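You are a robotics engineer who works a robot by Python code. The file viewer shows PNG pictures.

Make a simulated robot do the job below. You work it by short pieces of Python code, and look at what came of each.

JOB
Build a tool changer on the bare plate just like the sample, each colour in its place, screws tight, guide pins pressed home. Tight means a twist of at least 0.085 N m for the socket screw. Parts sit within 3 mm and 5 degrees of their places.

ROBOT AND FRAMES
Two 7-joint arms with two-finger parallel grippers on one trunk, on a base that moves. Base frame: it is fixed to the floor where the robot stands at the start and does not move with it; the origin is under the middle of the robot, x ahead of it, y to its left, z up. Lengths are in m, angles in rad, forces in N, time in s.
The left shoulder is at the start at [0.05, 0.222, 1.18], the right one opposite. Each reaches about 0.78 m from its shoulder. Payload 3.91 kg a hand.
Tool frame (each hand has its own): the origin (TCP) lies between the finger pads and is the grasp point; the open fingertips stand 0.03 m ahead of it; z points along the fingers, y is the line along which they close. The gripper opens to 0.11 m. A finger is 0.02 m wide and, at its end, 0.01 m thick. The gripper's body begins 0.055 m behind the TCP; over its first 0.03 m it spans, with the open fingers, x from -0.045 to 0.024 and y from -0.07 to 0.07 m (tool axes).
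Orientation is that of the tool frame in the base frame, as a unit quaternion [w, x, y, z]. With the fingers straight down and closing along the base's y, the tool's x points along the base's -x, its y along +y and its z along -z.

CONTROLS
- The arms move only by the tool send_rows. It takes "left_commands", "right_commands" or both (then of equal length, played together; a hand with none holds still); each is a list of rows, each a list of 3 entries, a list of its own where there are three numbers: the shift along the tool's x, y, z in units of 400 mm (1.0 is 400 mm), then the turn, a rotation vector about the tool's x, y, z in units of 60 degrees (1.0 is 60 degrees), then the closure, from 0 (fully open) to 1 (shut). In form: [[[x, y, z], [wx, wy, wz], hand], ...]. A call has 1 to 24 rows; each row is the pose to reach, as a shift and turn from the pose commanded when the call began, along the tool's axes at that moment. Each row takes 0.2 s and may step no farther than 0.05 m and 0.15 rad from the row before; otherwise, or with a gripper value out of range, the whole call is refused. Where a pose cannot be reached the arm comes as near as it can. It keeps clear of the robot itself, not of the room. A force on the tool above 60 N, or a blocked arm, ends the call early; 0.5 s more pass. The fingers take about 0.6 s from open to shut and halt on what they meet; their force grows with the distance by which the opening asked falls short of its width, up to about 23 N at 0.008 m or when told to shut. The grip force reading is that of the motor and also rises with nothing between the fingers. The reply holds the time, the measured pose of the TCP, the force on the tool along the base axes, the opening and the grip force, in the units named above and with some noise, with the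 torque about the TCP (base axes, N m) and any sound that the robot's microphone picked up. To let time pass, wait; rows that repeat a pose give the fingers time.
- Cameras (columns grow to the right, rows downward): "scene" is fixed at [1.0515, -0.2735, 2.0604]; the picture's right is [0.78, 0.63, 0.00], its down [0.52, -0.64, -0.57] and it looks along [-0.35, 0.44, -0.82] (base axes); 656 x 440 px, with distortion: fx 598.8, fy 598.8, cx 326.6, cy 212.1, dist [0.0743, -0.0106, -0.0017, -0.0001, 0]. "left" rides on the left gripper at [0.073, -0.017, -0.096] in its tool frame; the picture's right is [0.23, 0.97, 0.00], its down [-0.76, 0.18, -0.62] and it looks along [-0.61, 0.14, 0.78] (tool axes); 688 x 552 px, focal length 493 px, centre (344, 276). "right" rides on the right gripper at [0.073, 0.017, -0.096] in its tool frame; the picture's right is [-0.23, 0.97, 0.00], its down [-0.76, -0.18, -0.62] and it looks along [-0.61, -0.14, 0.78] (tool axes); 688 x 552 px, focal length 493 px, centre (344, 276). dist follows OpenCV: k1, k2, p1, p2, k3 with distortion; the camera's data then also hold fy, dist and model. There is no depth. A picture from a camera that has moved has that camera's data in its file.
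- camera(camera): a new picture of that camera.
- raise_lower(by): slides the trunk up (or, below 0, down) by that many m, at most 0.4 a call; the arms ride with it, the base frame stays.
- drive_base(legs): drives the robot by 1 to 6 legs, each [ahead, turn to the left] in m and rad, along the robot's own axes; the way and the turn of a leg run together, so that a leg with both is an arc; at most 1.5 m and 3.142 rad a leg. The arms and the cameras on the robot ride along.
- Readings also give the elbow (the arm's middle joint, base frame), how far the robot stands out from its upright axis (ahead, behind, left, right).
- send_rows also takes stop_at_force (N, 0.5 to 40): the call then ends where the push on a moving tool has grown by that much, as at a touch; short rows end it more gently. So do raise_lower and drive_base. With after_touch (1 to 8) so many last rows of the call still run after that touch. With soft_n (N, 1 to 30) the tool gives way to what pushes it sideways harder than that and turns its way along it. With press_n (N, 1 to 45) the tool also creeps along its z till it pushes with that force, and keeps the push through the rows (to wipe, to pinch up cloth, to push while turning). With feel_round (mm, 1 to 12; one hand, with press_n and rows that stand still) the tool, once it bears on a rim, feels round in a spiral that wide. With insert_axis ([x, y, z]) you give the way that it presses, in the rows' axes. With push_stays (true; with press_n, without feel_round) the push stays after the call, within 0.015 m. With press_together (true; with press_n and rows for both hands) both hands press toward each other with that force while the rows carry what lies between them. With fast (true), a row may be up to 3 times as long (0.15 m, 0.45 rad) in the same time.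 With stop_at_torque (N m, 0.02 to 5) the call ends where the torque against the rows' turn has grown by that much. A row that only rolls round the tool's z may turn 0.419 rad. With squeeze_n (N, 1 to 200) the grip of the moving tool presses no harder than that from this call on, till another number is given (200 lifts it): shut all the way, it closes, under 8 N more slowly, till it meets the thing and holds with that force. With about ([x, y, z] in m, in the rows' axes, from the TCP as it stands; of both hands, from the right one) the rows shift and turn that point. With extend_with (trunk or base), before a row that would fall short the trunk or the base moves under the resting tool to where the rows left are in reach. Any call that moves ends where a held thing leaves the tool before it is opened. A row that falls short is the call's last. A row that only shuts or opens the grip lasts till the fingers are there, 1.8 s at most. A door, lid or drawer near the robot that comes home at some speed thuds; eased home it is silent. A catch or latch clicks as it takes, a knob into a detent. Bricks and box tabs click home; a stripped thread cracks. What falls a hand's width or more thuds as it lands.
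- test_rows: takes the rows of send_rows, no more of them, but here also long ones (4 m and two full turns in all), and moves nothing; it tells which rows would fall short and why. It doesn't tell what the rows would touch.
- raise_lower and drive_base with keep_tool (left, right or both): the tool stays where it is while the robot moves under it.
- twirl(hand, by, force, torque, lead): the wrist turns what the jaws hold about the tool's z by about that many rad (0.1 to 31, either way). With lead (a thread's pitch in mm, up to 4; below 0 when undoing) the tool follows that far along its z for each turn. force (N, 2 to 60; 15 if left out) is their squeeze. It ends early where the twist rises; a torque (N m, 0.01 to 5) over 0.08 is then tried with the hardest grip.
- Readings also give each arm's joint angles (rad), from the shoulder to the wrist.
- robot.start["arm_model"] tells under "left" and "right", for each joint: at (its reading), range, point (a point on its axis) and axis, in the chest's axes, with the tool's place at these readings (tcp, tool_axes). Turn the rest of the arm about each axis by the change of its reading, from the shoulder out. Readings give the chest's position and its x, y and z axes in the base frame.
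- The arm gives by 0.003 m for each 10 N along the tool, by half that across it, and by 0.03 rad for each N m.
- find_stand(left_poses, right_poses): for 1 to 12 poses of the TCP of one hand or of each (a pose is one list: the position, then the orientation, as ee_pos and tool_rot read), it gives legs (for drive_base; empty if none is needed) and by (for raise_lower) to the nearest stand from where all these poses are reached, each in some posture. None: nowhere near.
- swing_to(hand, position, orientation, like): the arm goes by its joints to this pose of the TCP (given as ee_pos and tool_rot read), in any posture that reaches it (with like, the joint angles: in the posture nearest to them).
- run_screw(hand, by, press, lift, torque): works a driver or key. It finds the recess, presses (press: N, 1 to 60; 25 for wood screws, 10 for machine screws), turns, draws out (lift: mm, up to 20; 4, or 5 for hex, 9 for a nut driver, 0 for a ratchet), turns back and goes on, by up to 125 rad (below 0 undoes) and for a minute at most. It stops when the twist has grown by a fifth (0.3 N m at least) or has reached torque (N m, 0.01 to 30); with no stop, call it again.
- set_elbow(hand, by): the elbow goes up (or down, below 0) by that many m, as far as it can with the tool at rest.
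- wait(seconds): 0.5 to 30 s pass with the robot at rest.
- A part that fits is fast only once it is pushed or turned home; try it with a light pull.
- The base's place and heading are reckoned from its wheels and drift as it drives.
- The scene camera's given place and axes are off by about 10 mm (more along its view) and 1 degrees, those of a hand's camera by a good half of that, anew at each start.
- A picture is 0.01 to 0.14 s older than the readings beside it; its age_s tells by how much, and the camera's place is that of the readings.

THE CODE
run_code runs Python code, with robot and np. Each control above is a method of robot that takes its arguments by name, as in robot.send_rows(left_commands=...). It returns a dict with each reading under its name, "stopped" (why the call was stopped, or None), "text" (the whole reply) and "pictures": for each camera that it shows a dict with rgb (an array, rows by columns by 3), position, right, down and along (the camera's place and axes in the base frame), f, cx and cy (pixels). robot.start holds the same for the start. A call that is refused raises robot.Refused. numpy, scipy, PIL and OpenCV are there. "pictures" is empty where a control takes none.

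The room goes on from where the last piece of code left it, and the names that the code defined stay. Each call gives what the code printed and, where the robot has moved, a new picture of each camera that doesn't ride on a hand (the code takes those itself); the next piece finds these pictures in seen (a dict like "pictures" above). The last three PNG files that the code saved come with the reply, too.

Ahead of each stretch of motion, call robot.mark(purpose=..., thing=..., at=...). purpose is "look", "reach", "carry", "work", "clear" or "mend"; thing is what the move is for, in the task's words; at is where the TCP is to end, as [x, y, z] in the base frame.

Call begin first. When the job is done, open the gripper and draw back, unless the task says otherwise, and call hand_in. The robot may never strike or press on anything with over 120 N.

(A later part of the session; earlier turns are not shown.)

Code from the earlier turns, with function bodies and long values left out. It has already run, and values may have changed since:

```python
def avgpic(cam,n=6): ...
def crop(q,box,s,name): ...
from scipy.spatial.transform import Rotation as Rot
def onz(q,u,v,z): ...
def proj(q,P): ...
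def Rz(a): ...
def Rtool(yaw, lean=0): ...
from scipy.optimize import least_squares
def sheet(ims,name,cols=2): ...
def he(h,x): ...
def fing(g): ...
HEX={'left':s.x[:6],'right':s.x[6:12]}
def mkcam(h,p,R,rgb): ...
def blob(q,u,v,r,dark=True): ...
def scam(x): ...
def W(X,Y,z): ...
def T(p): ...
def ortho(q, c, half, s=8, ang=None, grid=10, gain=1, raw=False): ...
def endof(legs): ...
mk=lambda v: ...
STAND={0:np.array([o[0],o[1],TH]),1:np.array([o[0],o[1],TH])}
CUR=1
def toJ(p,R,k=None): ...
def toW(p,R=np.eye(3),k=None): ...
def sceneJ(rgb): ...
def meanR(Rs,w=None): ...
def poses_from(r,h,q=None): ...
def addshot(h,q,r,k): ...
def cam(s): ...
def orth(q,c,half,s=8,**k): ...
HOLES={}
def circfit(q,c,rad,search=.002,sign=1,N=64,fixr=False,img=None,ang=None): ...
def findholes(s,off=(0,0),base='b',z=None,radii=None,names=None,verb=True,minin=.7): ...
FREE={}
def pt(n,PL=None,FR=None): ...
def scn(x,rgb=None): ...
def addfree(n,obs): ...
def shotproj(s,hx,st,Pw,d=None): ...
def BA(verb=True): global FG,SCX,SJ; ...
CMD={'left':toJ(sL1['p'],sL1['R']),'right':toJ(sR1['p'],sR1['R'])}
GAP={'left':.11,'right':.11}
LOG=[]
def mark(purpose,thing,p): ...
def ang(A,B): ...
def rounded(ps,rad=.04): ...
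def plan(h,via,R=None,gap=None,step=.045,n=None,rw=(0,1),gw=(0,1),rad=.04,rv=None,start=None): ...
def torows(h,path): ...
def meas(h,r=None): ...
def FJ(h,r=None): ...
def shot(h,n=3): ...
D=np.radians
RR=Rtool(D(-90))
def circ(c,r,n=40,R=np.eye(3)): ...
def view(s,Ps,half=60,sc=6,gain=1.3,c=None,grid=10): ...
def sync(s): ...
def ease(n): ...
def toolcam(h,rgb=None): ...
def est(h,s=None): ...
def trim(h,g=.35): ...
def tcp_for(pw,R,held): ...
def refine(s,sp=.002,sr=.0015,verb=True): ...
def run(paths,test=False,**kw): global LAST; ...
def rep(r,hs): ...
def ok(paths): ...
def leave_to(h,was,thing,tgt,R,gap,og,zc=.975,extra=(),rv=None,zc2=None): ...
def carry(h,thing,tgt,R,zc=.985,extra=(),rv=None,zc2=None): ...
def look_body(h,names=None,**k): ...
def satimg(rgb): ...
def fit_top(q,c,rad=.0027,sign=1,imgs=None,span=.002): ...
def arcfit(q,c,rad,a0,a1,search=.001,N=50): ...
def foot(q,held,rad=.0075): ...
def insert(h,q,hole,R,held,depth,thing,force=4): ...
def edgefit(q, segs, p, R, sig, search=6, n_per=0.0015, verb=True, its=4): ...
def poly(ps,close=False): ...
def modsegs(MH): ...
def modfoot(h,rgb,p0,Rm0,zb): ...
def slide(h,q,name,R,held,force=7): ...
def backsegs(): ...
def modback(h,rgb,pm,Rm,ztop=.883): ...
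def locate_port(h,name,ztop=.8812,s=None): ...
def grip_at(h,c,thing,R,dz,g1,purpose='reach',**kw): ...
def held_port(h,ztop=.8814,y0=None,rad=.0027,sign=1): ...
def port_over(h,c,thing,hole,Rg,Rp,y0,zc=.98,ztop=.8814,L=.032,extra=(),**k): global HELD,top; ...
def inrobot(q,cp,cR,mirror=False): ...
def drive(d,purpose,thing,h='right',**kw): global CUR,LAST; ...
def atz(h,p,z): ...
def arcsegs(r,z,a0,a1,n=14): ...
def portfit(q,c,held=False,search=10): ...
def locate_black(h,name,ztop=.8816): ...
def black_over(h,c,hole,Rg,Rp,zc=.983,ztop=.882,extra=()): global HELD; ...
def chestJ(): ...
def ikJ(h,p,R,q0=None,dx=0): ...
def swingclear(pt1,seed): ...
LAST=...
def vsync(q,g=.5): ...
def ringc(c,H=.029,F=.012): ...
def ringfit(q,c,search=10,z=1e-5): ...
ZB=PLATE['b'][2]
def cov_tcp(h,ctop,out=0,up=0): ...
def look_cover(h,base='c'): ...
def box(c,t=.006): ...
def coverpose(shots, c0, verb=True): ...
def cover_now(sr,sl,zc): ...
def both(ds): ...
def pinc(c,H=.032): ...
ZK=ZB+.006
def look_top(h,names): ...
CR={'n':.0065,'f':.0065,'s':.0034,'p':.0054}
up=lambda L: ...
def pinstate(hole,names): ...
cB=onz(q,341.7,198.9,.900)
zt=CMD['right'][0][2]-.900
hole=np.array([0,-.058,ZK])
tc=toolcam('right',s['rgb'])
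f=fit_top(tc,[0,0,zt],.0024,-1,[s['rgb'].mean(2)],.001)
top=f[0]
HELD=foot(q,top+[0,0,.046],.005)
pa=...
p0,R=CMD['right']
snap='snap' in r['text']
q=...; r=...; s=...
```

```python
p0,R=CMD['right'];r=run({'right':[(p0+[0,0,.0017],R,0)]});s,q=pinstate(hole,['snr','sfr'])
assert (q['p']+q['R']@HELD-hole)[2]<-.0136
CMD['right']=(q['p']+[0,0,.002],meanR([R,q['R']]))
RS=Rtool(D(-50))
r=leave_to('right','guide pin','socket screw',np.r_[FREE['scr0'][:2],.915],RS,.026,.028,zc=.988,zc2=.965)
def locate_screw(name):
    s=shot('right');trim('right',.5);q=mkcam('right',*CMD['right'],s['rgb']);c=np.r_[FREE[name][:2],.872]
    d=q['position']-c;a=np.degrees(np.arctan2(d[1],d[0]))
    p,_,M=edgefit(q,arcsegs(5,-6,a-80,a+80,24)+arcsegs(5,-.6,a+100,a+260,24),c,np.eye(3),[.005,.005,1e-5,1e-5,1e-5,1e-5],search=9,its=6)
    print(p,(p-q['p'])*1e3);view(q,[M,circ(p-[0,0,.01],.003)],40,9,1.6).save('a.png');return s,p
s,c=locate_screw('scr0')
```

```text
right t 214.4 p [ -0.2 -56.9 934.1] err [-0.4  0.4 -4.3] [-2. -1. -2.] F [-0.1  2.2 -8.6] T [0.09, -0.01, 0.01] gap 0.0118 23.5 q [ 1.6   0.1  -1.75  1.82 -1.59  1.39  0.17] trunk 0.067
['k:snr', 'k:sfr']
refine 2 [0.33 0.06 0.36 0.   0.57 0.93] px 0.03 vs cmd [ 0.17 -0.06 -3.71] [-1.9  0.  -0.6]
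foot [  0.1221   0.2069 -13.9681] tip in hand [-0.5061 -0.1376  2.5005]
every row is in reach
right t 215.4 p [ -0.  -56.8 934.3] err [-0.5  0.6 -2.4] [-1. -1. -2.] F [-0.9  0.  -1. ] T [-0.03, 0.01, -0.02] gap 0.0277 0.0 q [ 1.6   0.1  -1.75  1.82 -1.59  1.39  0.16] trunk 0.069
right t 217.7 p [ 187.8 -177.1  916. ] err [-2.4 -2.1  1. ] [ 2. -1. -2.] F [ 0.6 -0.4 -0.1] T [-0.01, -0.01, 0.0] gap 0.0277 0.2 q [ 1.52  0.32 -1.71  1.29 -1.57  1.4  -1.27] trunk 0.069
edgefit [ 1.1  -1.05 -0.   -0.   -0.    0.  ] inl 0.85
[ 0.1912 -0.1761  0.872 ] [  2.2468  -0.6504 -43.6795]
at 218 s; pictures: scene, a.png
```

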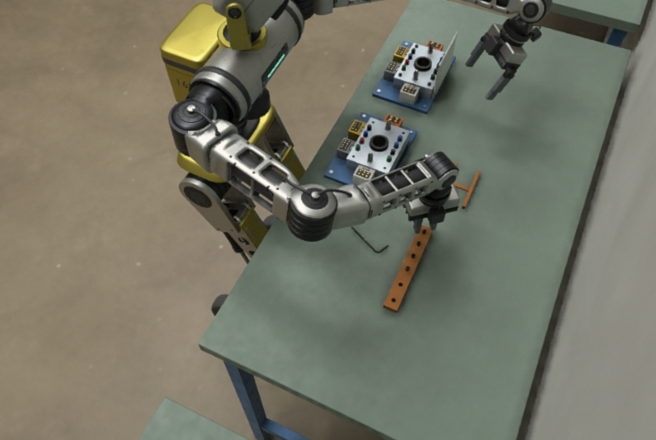

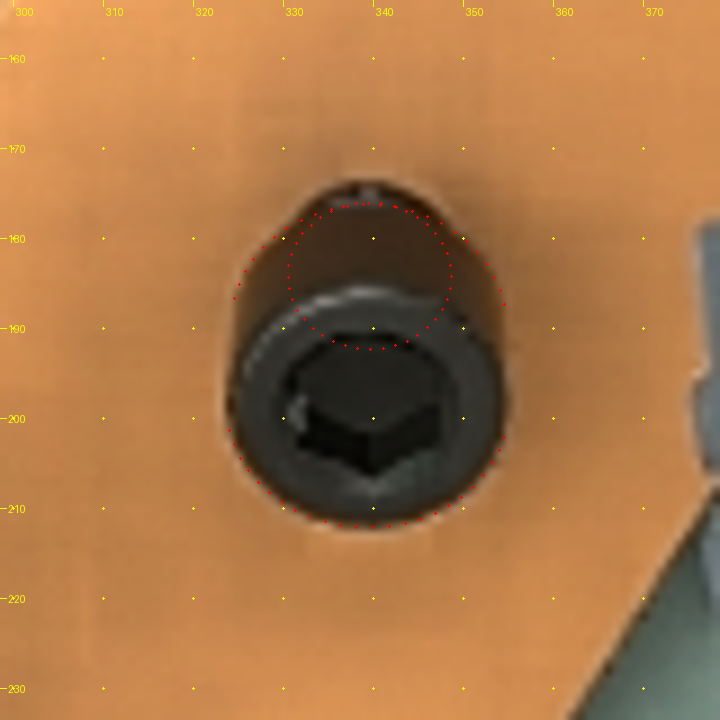

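```python
def screw_over(c,hn,names,zc=.975):
    global HELD,top,hole
    r=grip_at('right',c,'socket screw',RS,.0253,.019);assert abs(LAST['right_finger_gap']-.009)<.0015
    zt=CMD['right'][0][2]-.872;top=np.array([0,0,zt]);HELD=np.array([0,0,zt+.018]);hole=pt('b:'+hn)+[0,0,.006]
    r=carry('right','socket screw',tcp_for(hole+[0,-.0007,.006],RS,HELD),RS,zc=zc)
    s,q=look_top('right',names);return s,q
s,q=screw_over(c,'sfl',['snl','sfl','sfr','snr'])
tc=toolcam('right',s['rgb'])
def scc(top): return [circ(top,.0045),circ(top+[0,0,.006],.005),circ(top+[0,0,.018],.003)]
view(tc,scc(top),45,9,1.5).save('a.png');crop(s,(0,0,688,440),2,'b.png')
```

```text
right t 219.2 p [ 189.9 -175.3  897.9] err [-1.3  0.9  0.6] [ 2. -1.  0.] F [-0.8  0.1  0. ] T [-0.01, -0.01, -0.01] gap 0.0088 23.5 q [ 1.48  0.3  -1.73  1.27 -1.59  1.37 -1.29] trunk 0.069
every row is in reach
right t 221.7 p [ 41.4  61.9 948.7] err [-0.6  0.6 -1. ] [ 2. -1. -2.] F [ 0.2 -0.  -0.6] T [0.01, 0.03, 0.0] gap 0.0087 22.8 q [ 1.57 -0.3  -1.69  1.2  -1.53  1.46 -0.76] trunk 0.069
['k:snr', 'k:snl']
refine 2 [ 0.39 -0.01  0.93  0.52  0.03  2.06] px 0.03 vs cmd [ 0.33  0.99 -0.36] [2.5 0.5 0.8]
at 222 s; pictures: scene, a.png, b.png
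```

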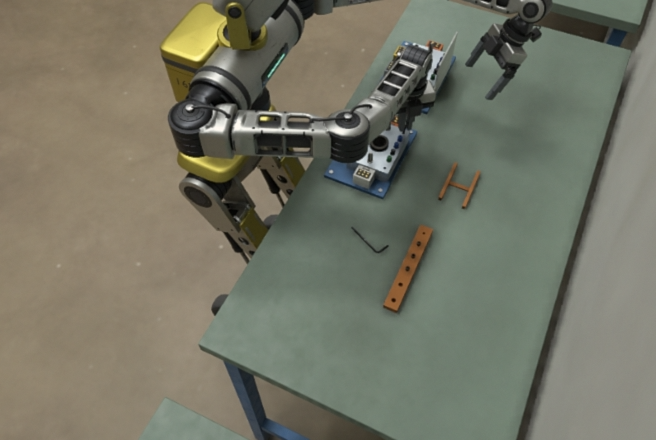

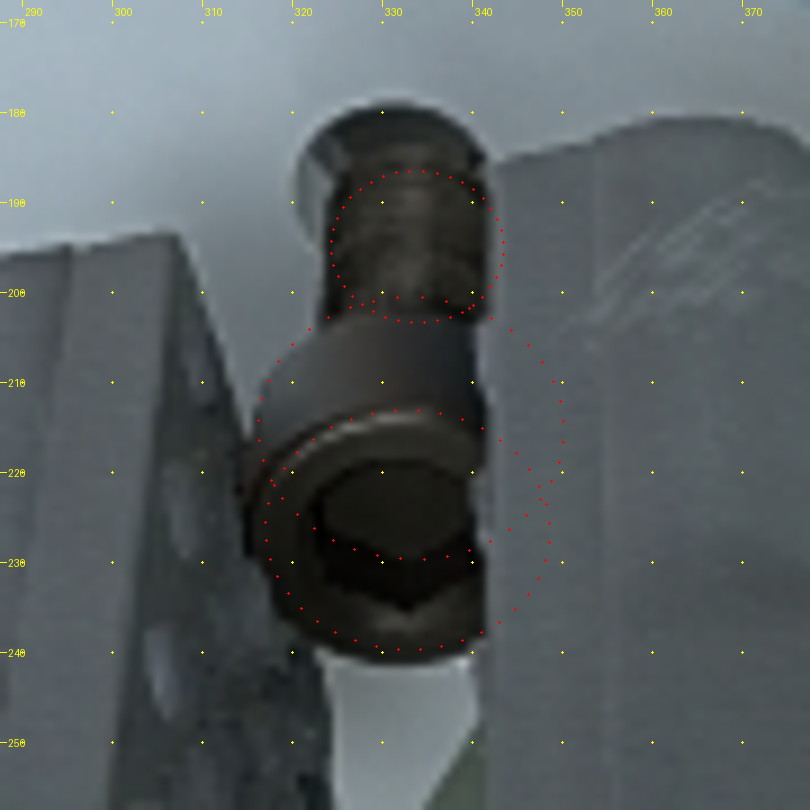

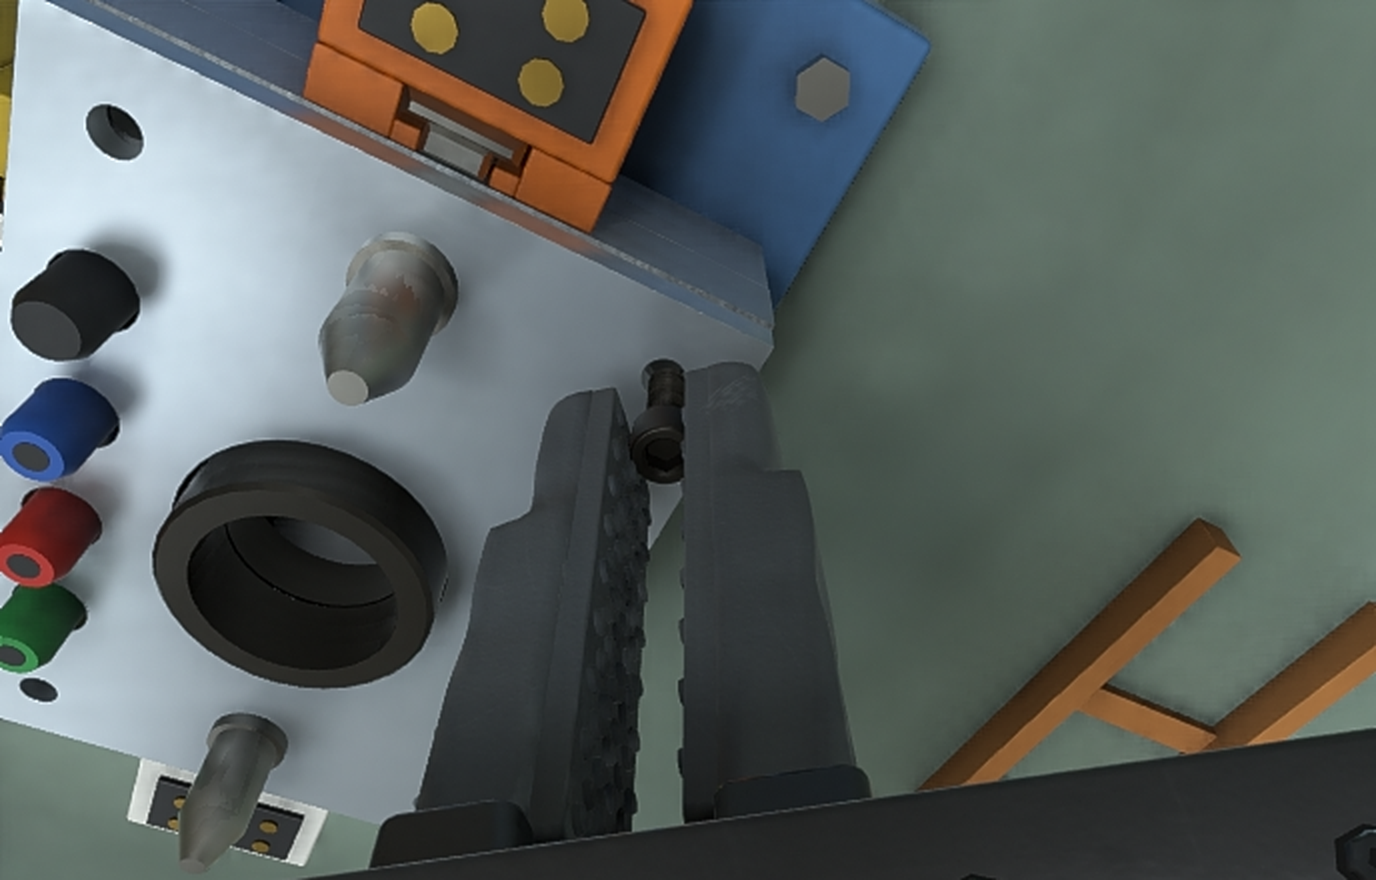

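```python
def screw_in_hand(s,zt):
    tc=toolcam('right',s['rgb'])
    p,_,M=edgefit(tc,arcsegs(5,.6,175,235,14)+arcsegs(5,6,-60,-15,10)+poly([(-.7,-2.9,z) for z in np.linspace(13,19,6)])[:0],np.array([0,-.0002,zt]),np.eye(3),[.003,.0005,1e-5,1e-5,1e-5,1e-5],search=4);return p
top=screw_in_hand(s,top[2]);print(top)
for n,y in [('tipl',.058),('tipr',-.058)]:
    f=fit_top(q,[0,y,ZK+.032],.0024,0,[s['rgb'].mean(2)],.001);print(n,f)
sl=shot('left');findholes(sl,base='k',radii=CR,names=['snl','snr','sfr'],minin=.5);ql=refine(sl);sl['obs']={}
ax=[q['p']+q['R']@(top+[0,0,z]) for z in (.006,.018,.020,.022)]
sheet([view(ql,[np.array(ax),circ(pt('k:sfl'),.0036,12)],30,12,1.4),view(tc,scc(top)+[circ(top+[0,0,.022],.0028)],40,9,1.5)],'a.png')
print(circfit(q,pt('k:sfl'),.0036,.001,fixr=True,ang=(80,230)),pt('k:sfl'))
```

```text
edgefit [-0.45 -0.21 -0.    0.   -0.    0.  ] inl 0.96
[-0.0004 -0.0004  0.0256]
tipl (array([-0.0001,  0.058 ,  0.9322]), np.float64(0.0025340543461551852), np.float64(0.859375))
tipr (array([ 0.    , -0.0582,  0.9322]), np.float64(0.0026513389432913826), np.float64(0.453125))
k snl [-1.53 -1.7 ] 3.07 1.0
k sfr [-1.22 -1.74] 2.93 0.95
refine 2 [ 0.84  1.09 -0.34 -0.22 -0.31 -0.08] px 0.02 vs cmd [ 2.06  0.8  -0.35] [-4.7 -0.4 -1.5]
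(array([0.0419, 0.0611, 0.9002]), np.float64(0.0036), np.float64(1.0)) [0.0419 0.0612 0.9002]
at 222 s; pictures: a.png
```

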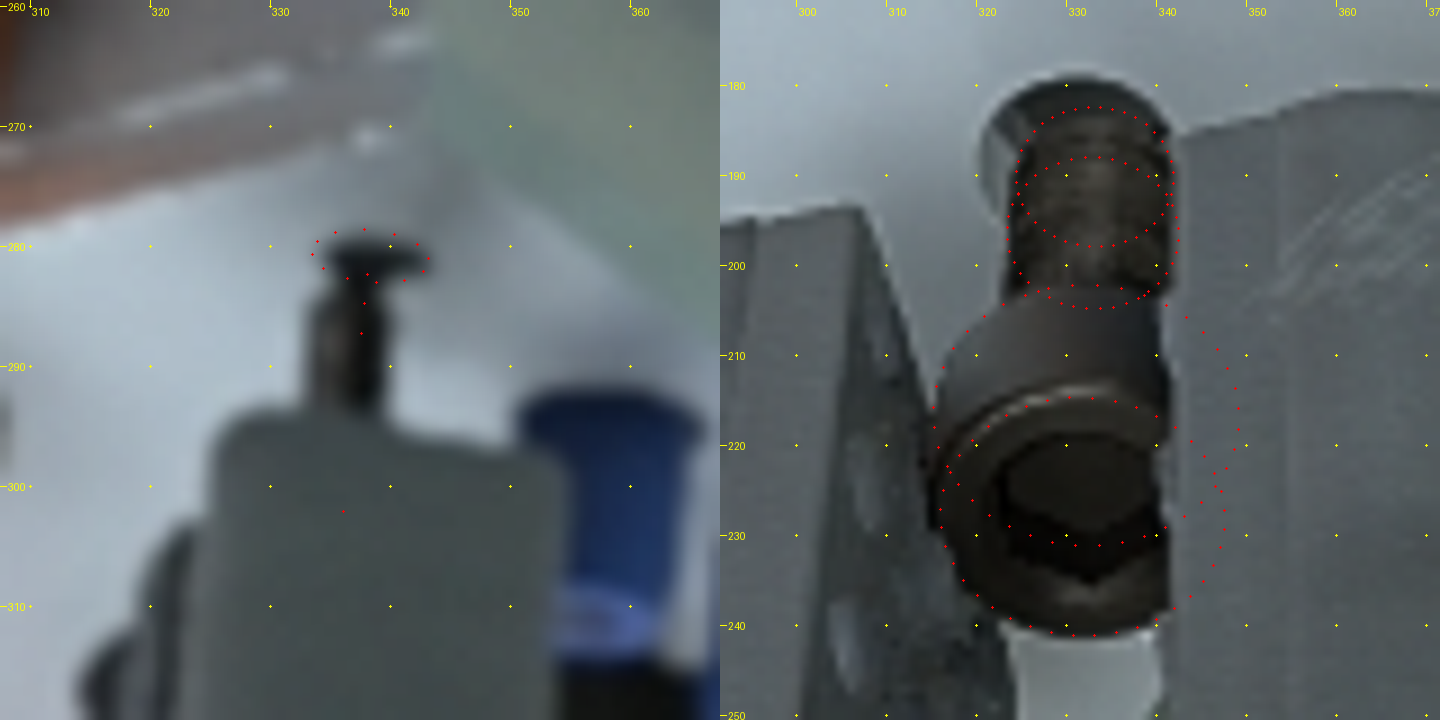

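```python
sl=shot('left',12);ql=dict(ql);ql['rgb']=sl['rgb']
fp=np.array([q['p']+q['R']@[x,y,z] for x in (-.0096,.0096) for y in (-.0144,-.0044,.0044,.0144) for z in (.03,.02)])
ax=np.array([q['p']+q['R']@(top+[x,0,z]) for z in (.01,.014,.018,.020,.022) for x in (-.003,.003)])
view(ql,[fp,ax,circ(pt('k:sfl'),.0036,12),circ(pt('k:f3'),.0065,16),circ([0,.058,ZK],.008,16),box([0,-.0008,ZK])[6:]],45,12,1.5,c=(325,290)).save('a.png')
```

```text
at 222 s; pictures: a.png
```

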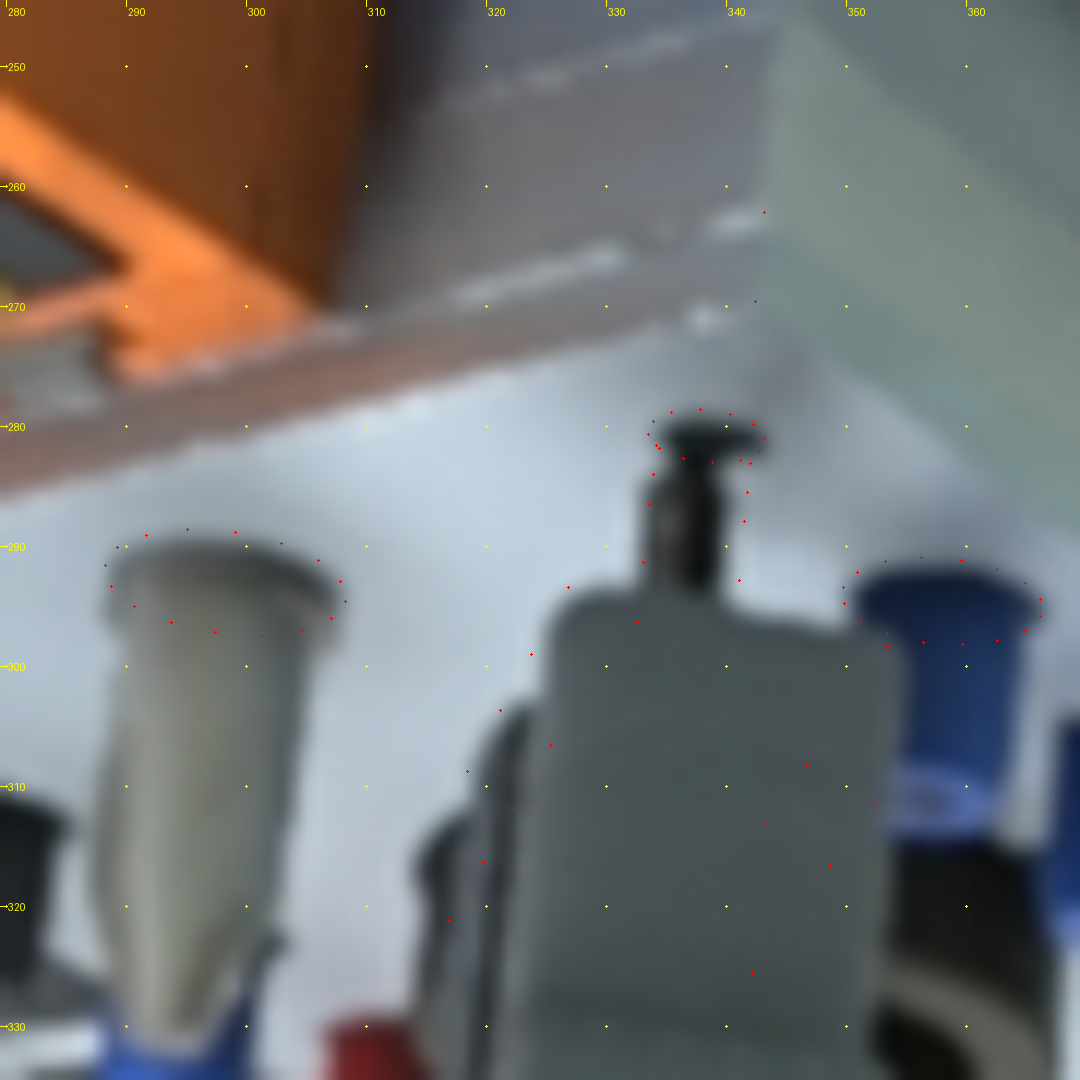

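```python
s['obs']={};vsync(q);HELD=np.array([.0003,-.0003,.0256+.0205]);print((q['p']+q['R']@HELD-hole)*1e3)
pa=[(tcp_for(hole+[0,y*1e-3,z*1e-3],RS,HELD),RS,0) for y,z in [(-.7,1.2),(-.6,-1),(-.3,-3.5),(-.1,-5.5),(0,-7.5),(0,-10),(0,-12.5)]]
mark('carry','socket screw',pa[3][0]);r=run({'right':pa},stop_at_force=4)
QLP=dict(ql)
def screwstate(names,R=None):
    s,q=look_top('right',names);s['obs']={}
    print('tips',((q['p']+q['R']@[0,-.0003,.03]-hole)*1e3).round(2),'yaw',np.degrees(np.arctan2(-q['R'][1,0],-q['R'][0,0])).round(1))
    ql=dict(QLP);ql['rgb']=avgpic('left',6)['rgb'];sheet([view(q,[circ(hole+[0,0,z],.005,20) for z in (0,.006)],50,7,1.5),view(ql,[circ(hole+[0,0,z],.005,12) for z in (0,.006)],35,10,1.4)],'a.png');return s,q
s,q=screwstate(['snl','snr'])
```

```text
[-0.1111  0.4422  3.1132]
right t 223.5 p [ 40.5  60.9 934.8] err [-1.9 -1.1  1. ] [ 4. -0.  0.] F [-0.3  0.7  1.4] T [0.02, 0.02, 0.0] gap 0.0087 22.9 q [ 1.54 -0.3  -1.71  1.2  -1.54  1.43 -0.76] trunk 0.069
['k:snl']
refine 1 [ 0.78  0.08 -0.36  0.   -0.03 -0.  ] px 0.0 vs cmd [-0.15 -0.99  0.1 ] [ 4.8 -0.   0.5]
tips [ 0.04 -1.08  3.7 ] yaw -50.0
at 224 s; pictures: scene, a.png
```

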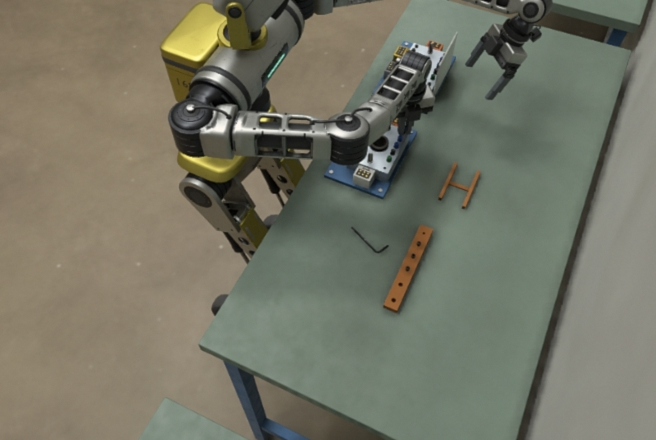

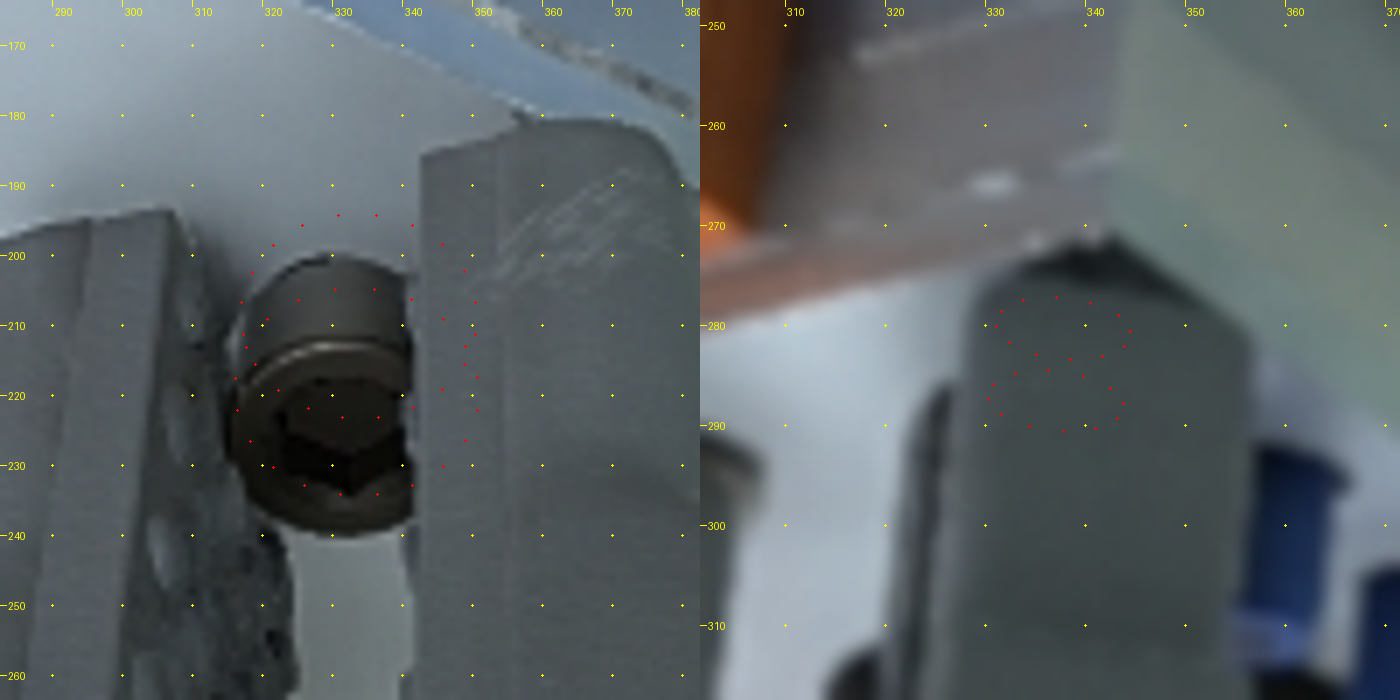

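```python
LM={'tipl':([0,.058,ZK+.032],.0025,0,'g'),'tipr':([0,-.058,ZK+.032],.0025,0,'g')}
for n in ['n0','n1','n2','f0','f2','f3']: LM['dot'+n]=([HOLES[n][0],HOLES[n][1]-.0003,ZB+.0198],.0025,1,'s')
for n in LM: FREE[n]=np.array(LM[n][0])
def look_top(h,names,s=None):
    s=s or shot(h);s['obs']={};d=findholes(s,base='k',radii=CR,names=names or ['none'],verb=False,minin=.8)
    q=refine(s,verb=False) if s['obs'] else cam(s);im={'g':s['rgb'].mean(2),'s':satimg(s['rgb'])}
    for n,(c,r,sg,k) in LM.items():
        u,v=proj(q,c)[0]
        if not(8<u<680 and 8<v<420): continue
        f=fit_top(q,c,r,sg,[im[k]],.001)
        if f and f[2]>.75 and np.linalg.norm(f[0]-c)<.0025: s['obs'][n]=proj(q,f[0])[0]
    print(list(s['obs']))
    if not s['obs']: return s,cam(s)
    ns=list(s['obs']);Pw=np.array([pt(n) for n in ns]);uv=np.array([s['obs'][n] for n in ns]);hx=he(h,HEX[h]);sg=np.array([.2 if ':' in n else .4 if 'tip' in n else .8 for n in ns])[:,None]
    so=least_squares(lambda d:np.r_[((shotproj(s,hx,STAND[s['k']],Pw,d)-uv)/sg).ravel(),d[:3]/.001,d[3:]/.0012],np.zeros(6),x_scale=.001,loss='soft_l1',f_scale=2)
    p,R=toJ(s['p'],s['R'],s['k']);q=mkcam(h,p+so.x[:3],Rot.from_rotvec(so.x[3:]).as_matrix()@R,s['rgb']);print('fit',(so.x*1e3).round(2),so.fun[:-6].std().round(2),'vs cmd',((q['p']-CMD[h][0])*1e3).round(2));s['obs']={}
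    return s,q
CR['s']=.0036;CR['p']=.0057
s,q=screwstate(['snl','snr']);top=screw_in_hand(s,.0256);print(top,(q['p']+q['R']@top-hole)*1e3)
```

```text
['k:snl', 'tipl']
fit [ 1.23  0.67  0.59 -0.14  0.61  0.2 ] 0.46 vs cmd [ 0.3  -0.4   1.05]
tips [ 0.47 -0.49  4.65] yaw -50.0
edgefit [-0.01 -0.24 -0.    0.   -0.   -0.  ] inl 0.92
[-0.     -0.0004  0.0256] [ 0.3723 -0.609   9.0506]
at 224 s; pictures: a.png
```

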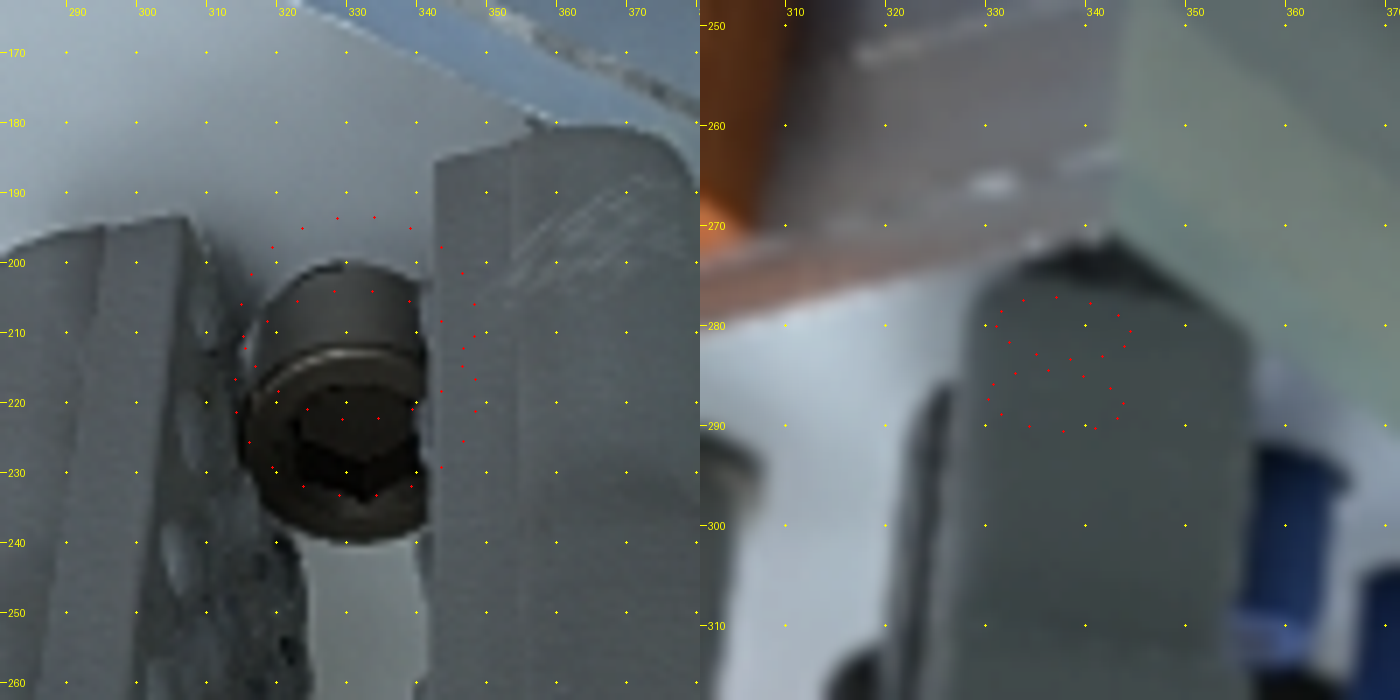

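```python
def twirl(by,**kw):
    global LAST
    r=robot.twirl(hand='right',by=float(by),**kw);LAST=r;rep(r,['right']);p,R=est('right');CMD['right']=(p,R);GAP['right']=r['right_finger_gap'];return r
mark('work','socket screw',hole+[0,0,.0315]);r=twirl(3.1,lead=1.0,torque=.12)
s,q=screwstate(['snl','snr','sfr'])
```

```text
right t 229.4 p [ 41.4  61.1 934.4] err [-1.1 -0.9  0.6] [    2.    -9. -3099.] F [ 0.3 -0.2 -0.2] T [0.01, -0.03, 0.02] gap 0.0156 0.0 q [ 1.57 -0.31 -1.75  1.19 -1.51  1.41  2.34] trunk 0.069
  stopped: None ['fingers rolled: 3.107', 'strokes: 2']
['k:snl', 'tipl', 'dotf2', 'dotf3']
fit [ 0.84 -0.68 -0.09  0.05  0.19 -0.14] 0.31 vs cmd [ 0.91 -0.8  -0.07]
tips [ 0.37 -1.11  3.96] yaw 132.4
at 229 s; pictures: scene, a.png
```

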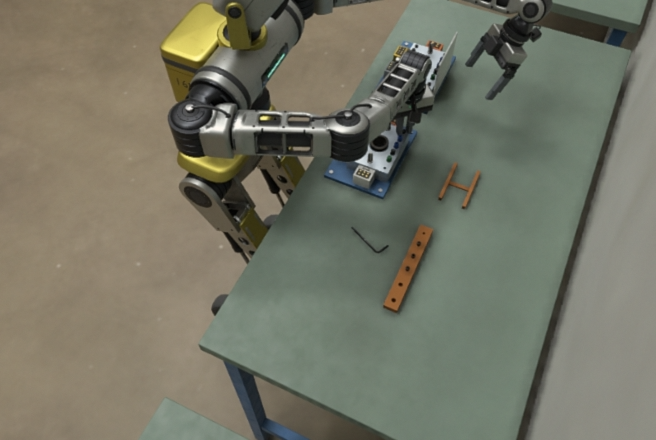

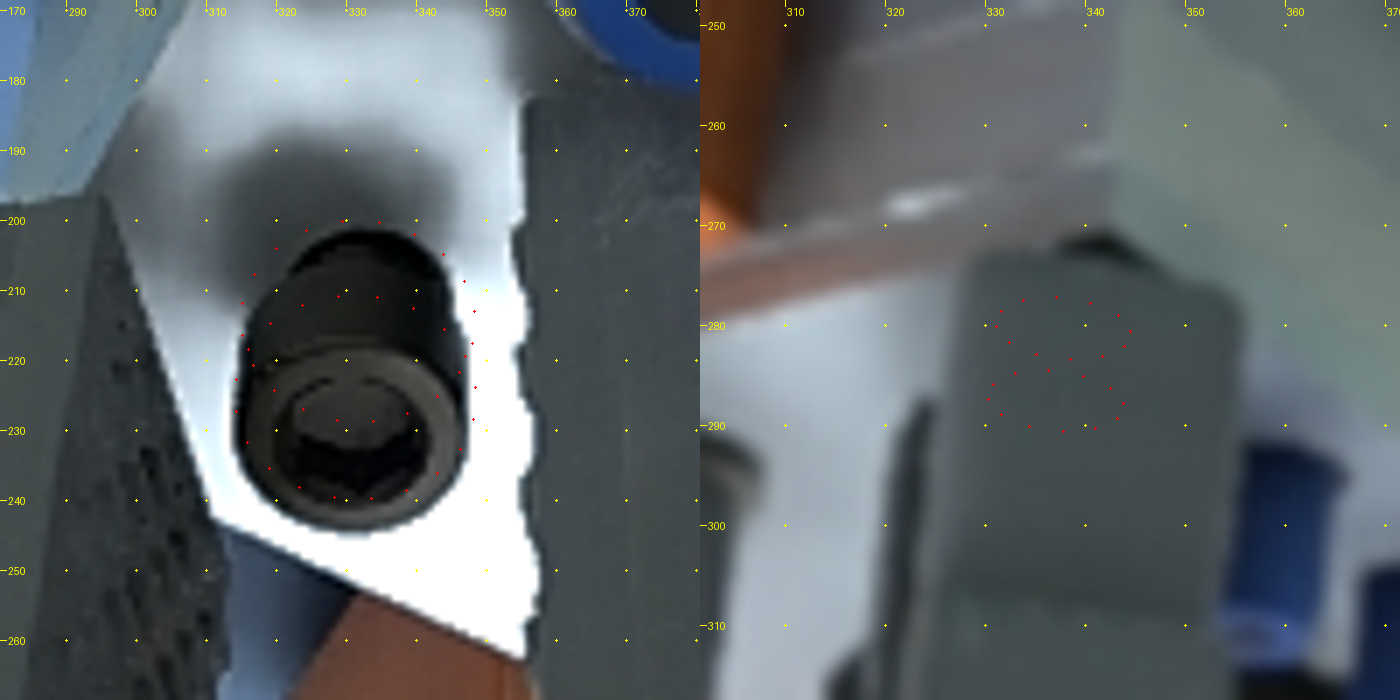

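```python
def rawrows(rows,test=False,**kw):
    # rows: (shift in J frame, roll about tool z, gap)
    global LAST
    p0,R0_=CMD['right'];cm=[[(R0_.T@np.array(d,float)/.4).tolist(),[0.,0.,float(a/np.radians(60))],float(np.clip(1-g/.11,0,1))] for d,a,g in rows]
    if test: return robot.test_rows(right_commands=cm)['text']
    j0=LAST['right_joint angles'][6];r=robot.send_rows(right_commands=cm,**kw);LAST=r;d,a,g=rows[-1]
    CMD['right']=(p0+d,R0_@Rz(a));GAP['right']=g
    LOG.append(({a:b for a,b in r.items() if a!='pictures'},{h:toW(*CMD[h]) for h in CMD},CUR));rep(r,['right'])
    if r['stopped']: CMD['right']=est('right')
    return r
def rolls(A,step=.41):
    n=int(np.ceil(abs(A)/step))+1;v=np.ones(n);v[0]=v[-1]=.5;return np.cumsum(v)/v.sum()*A
OG=.0135;Z3=np.zeros(3)
d=np.array([-.00045,.00075,.0009]);A=-(LAST['right_joint angles'][6]+2.6)
rows=[(d,0,.0126)]+[(d,a,.0126) for a in rolls(A)];print(rawrows(rows,test=True))
r=rawrows(rows)
s,q=screwstate(['snl','snr','sfr'])
```

```text
every row is in reach
right t 232.8 p [ 41.3  62.7 935.8] err [0.6 0.3 0.7] [ 7.  3. -0.] F [-0.2  0.9 -0.3] T [0.0, 0.01, 0.0] gap 0.013 0.0 q [ 1.54 -0.3  -1.71  1.19 -1.55  1.44 -2.6 ] trunk 0.069
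['dotf2', 'dotf3']
fit [-0.46 -0.57 -0.23  0.03  0.01 -0.1 ] 0.33 vs cmd [ 0.13 -0.51 -0.35]
tips [-0.92 -0.24  4.58] yaw 55.4
at 233 s; pictures: scene, a.png
```

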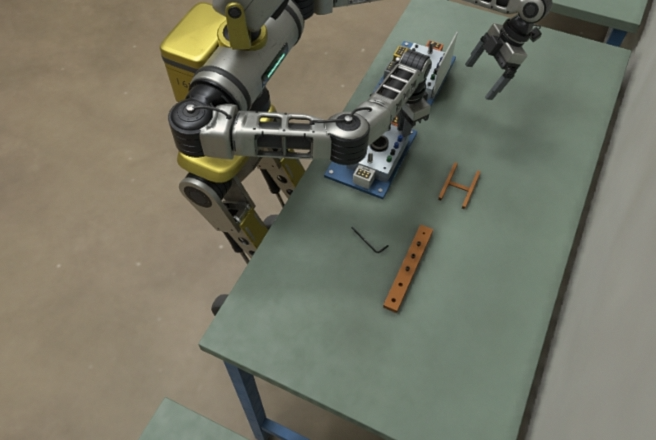

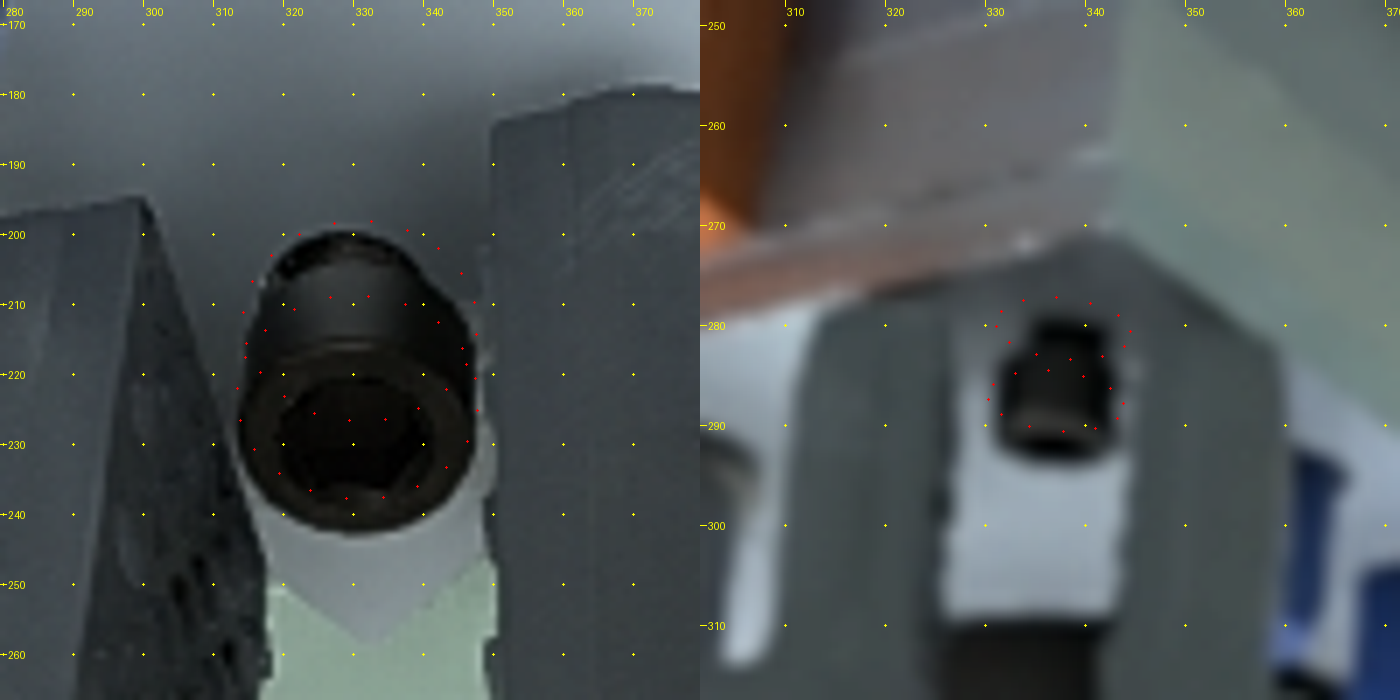

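```python
d=np.array([.0004,.0002,0]);A=5.2
rows=[(d,0,0)]+[(d+[0,0,-a/2/np.pi*.001],a,0) for a in rolls(A)]
try: r=rawrows(rows,stop_at_torque=.07,squeeze_n=15)
except robot.Refused as e:
    print('refused',e);r=rawrows([(d,0,0)]+[(d,a,0) for a in rolls(A)],stop_at_torque=.07,squeeze_n=15)
s,q=screwstate(['snl','snr','sfr'])
```

```text
right t 236.4 p [ 41.9  62.5 933.8] err [ 0.7 -0.1 -0.5] [ 6. -1. -2.] F [ 1.1 -3.1  0.5] T [-0.08, -0.05, -0.01] gap 0.009 14.5 q [ 1.59 -0.32 -1.77  1.19 -1.48  1.39  2.6 ] trunk 0.069
['k:snl', 'tipl', 'dotf2', 'dotf3']
fit [-0.01 -1.25  0.16 -0.1   0.27  0.01] 0.32 vs cmd [ 1.02 -1.32 -0.39]
tips [ 0.52 -0.61  3.71] yaw 117.4
at 236 s; pictures: scene, a.png
```

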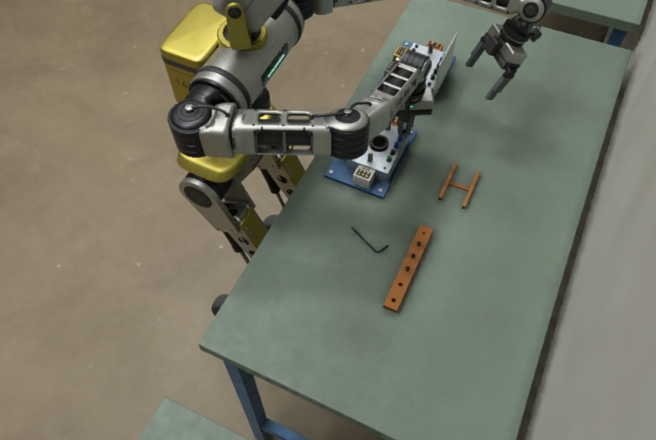

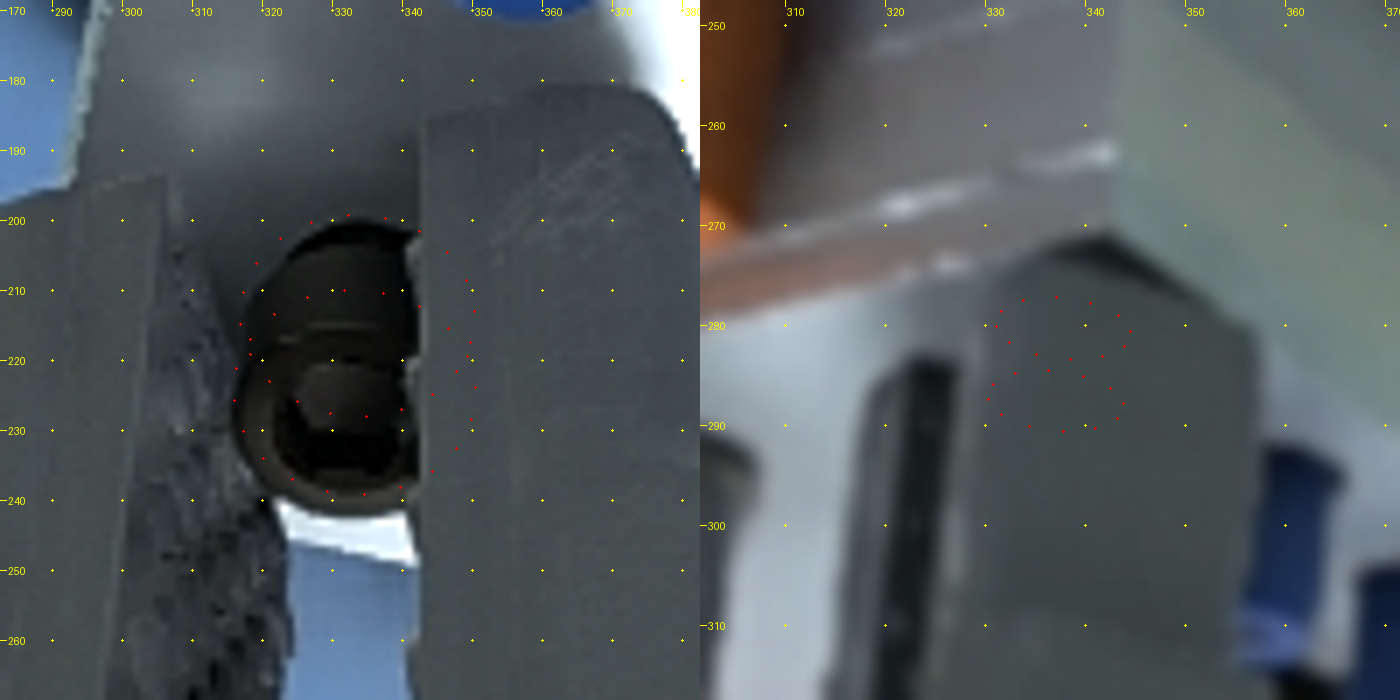

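```python
def back(d=Z3,to=-2.6):
    A=to-LAST['right_joint angles'][6];return rawrows([(Z3,0,.0128)]+[(np.array(d)*a/A,a,.0128) for a in rolls(A)])
def fwd(A=5.2,step=.41,tq=.07,close=True,sq=15):
    rows=([(Z3,0,0)] if close else [])+[(np.array([0,0,-a/2/np.pi*.001]),a,0) for a in rolls(A,step)];return rawrows(rows,stop_at_torque=tq,squeeze_n=sq)
back();r=fwd()
if not r['stopped']: back()
s,q=screwstate(['snl','snr','sfr'])
```

```text
right t 239.9 p [ 40.7  62.1 933.2] err [-0.5 -0.5 -1.1] [ 9. -1.  4.] F [-0.1  0.2  0. ] T [0.01, -0.04, -0.01] gap 0.013 0.0 q [ 1.54 -0.31 -1.72  1.19 -1.55  1.43 -2.61] trunk 0.069
right t 243.5 p [ 39.9  63.6 933.2] err [-1.3  0.9 -0.2] [-1. -0.  2.] F [ 1.5 -0.3 -0.6] T [0.0, 0.01, 0.05] gap 0.0092 14.3 q [ 1.59 -0.32 -1.78  1.18 -1.47  1.38  2.59] trunk 0.069
right t 246.9 p [ 39.9  63.3 933.7] err [-1.2  0.7  0.3] [8. 1. 0.] F [0.2 0.8 0.2] T [-0.01, 0.02, -0.01] gap 0.0132 0.1 q [ 1.54 -0.31 -1.72  1.19 -1.54  1.43 -2.6 ] trunk 0.069
['dotf2', 'dotf3']
fit [ 0.18 -0.9   0.03  0.02 -0.01 -0.07] 0.37 vs cmd [-0.22 -0.47 -0.17]
tips [-0.81  0.01  3.1 ] yaw 55.2
at 247 s; pictures: scene, a.png
```

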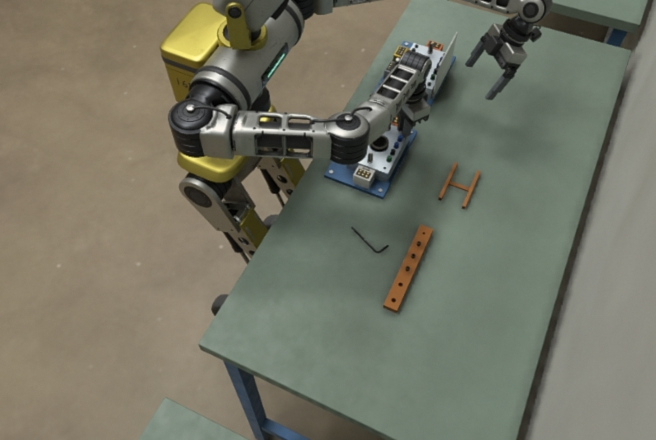

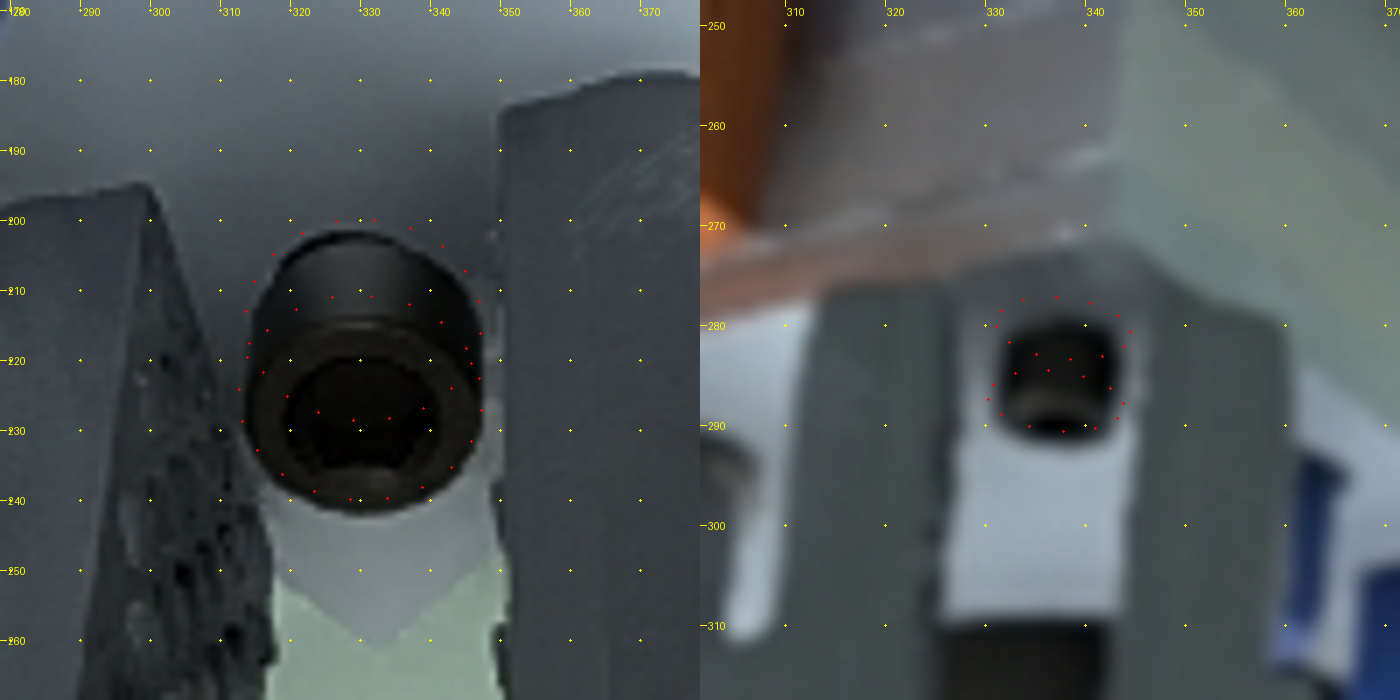

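```python
r=fwd()
if not r['stopped']:
    back([.0002,0,-.0004]);r=fwd(step=.3)
s,q=screwstate(['snl','snr','sfr']);print(r['text'])
```

```text
right t 250.5 p [ 40.1  63.2 932.8] err [-1.   0.6  0.2] [-1. -3. -3.] F [ 2.1 -1.6 -0.3] T [0.0, -0.12, 0.01] gap 0.0091 15.3 q [ 1.6  -0.32 -1.78  1.19 -1.47  1.39  2.61] trunk 0.069
right t 253.9 p [ 41.5  62.8 931.8] err [ 0.2  0.2 -0.4] [ 7. -1.  4.] F [ 0.7  0.3 -0.1] T [-0.01, 0.01, 0.0] gap 0.0131 0.1 q [ 1.55 -0.31 -1.71  1.19 -1.55  1.44 -2.6 ] trunk 0.069
right t 259.9 p [ 41.5  62.5 931.7] err [ 0.1 -0.1  0.3] [ 0. -1. -2.] F [ 0.6 -1.4  1.7] T [-0.02, -0.04, 0.0] gap 0.009 14.6 q [ 1.59 -0.32 -1.76  1.18 -1.48  1.4   2.6 ] trunk 0.069
['k:snl', 'tipl', 'dotf2', 'dotf3']
fit [ 0.48 -0.63  1.11 -0.71  0.9   2.57] 1.66 vs cmd [ 0.56 -1.16  1.1 ]
tips [ 0.24 -0.6   2.32] yaw 117.7
time: 259.9
left_ee_pos: [0.6699, 0.8258, 1.0107]
left_tool_rot: [0.098, 0.869, 0.449, -0.185]
left_ft_force: [-0.2, -0.1, 0.5]
left_wrist_torque: [-0.02, 0.02, 0.02]
left_finger_gap: 0.11
left_gripper_force: 0.0
left_joint angles: [1.539, 0.775, -1.449, 0.929, 1.833, -1.899, -2.204]
left_elbow: [0.43, 0.8449, 1.1652]
right_ee_pos: [0.5759, 0.6285, 0.9317]
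right_tool_rot: [0.001, 0.908, -0.42, 0.003]
right_ft_force: [0.9, -1.2, 1.7]
right_wrist_torque: [-0.02, -0.04, 0.0]
right_finger_gap: 0.009
right_gripper_force: 14.6
right_joint angles: [1.587, -0.318, -1.765, 1.185, -1.484, 1.395, 2.597]
right_elbow: [0.5985, 0.3449, 1.1704]
right joints allow a turn about the tool's z of: [0.349, -5.585]
trunk travel left (down, up): [-0.414, 0.069]
robot x, y, heading: [0.2541, 0.3726, 0.235]
stands out: [0.612, 0.293, 0.478, 0.293]
chest position: [0.2571, 0.3771, 1.17]
chest axes: [[0.9724, 0.2335, 0.0001], [-0.2335, 0.9724, 0.0003], [0.0, -0.0003, 1.0]]
at 260 s; pictures: scene, a.png
```

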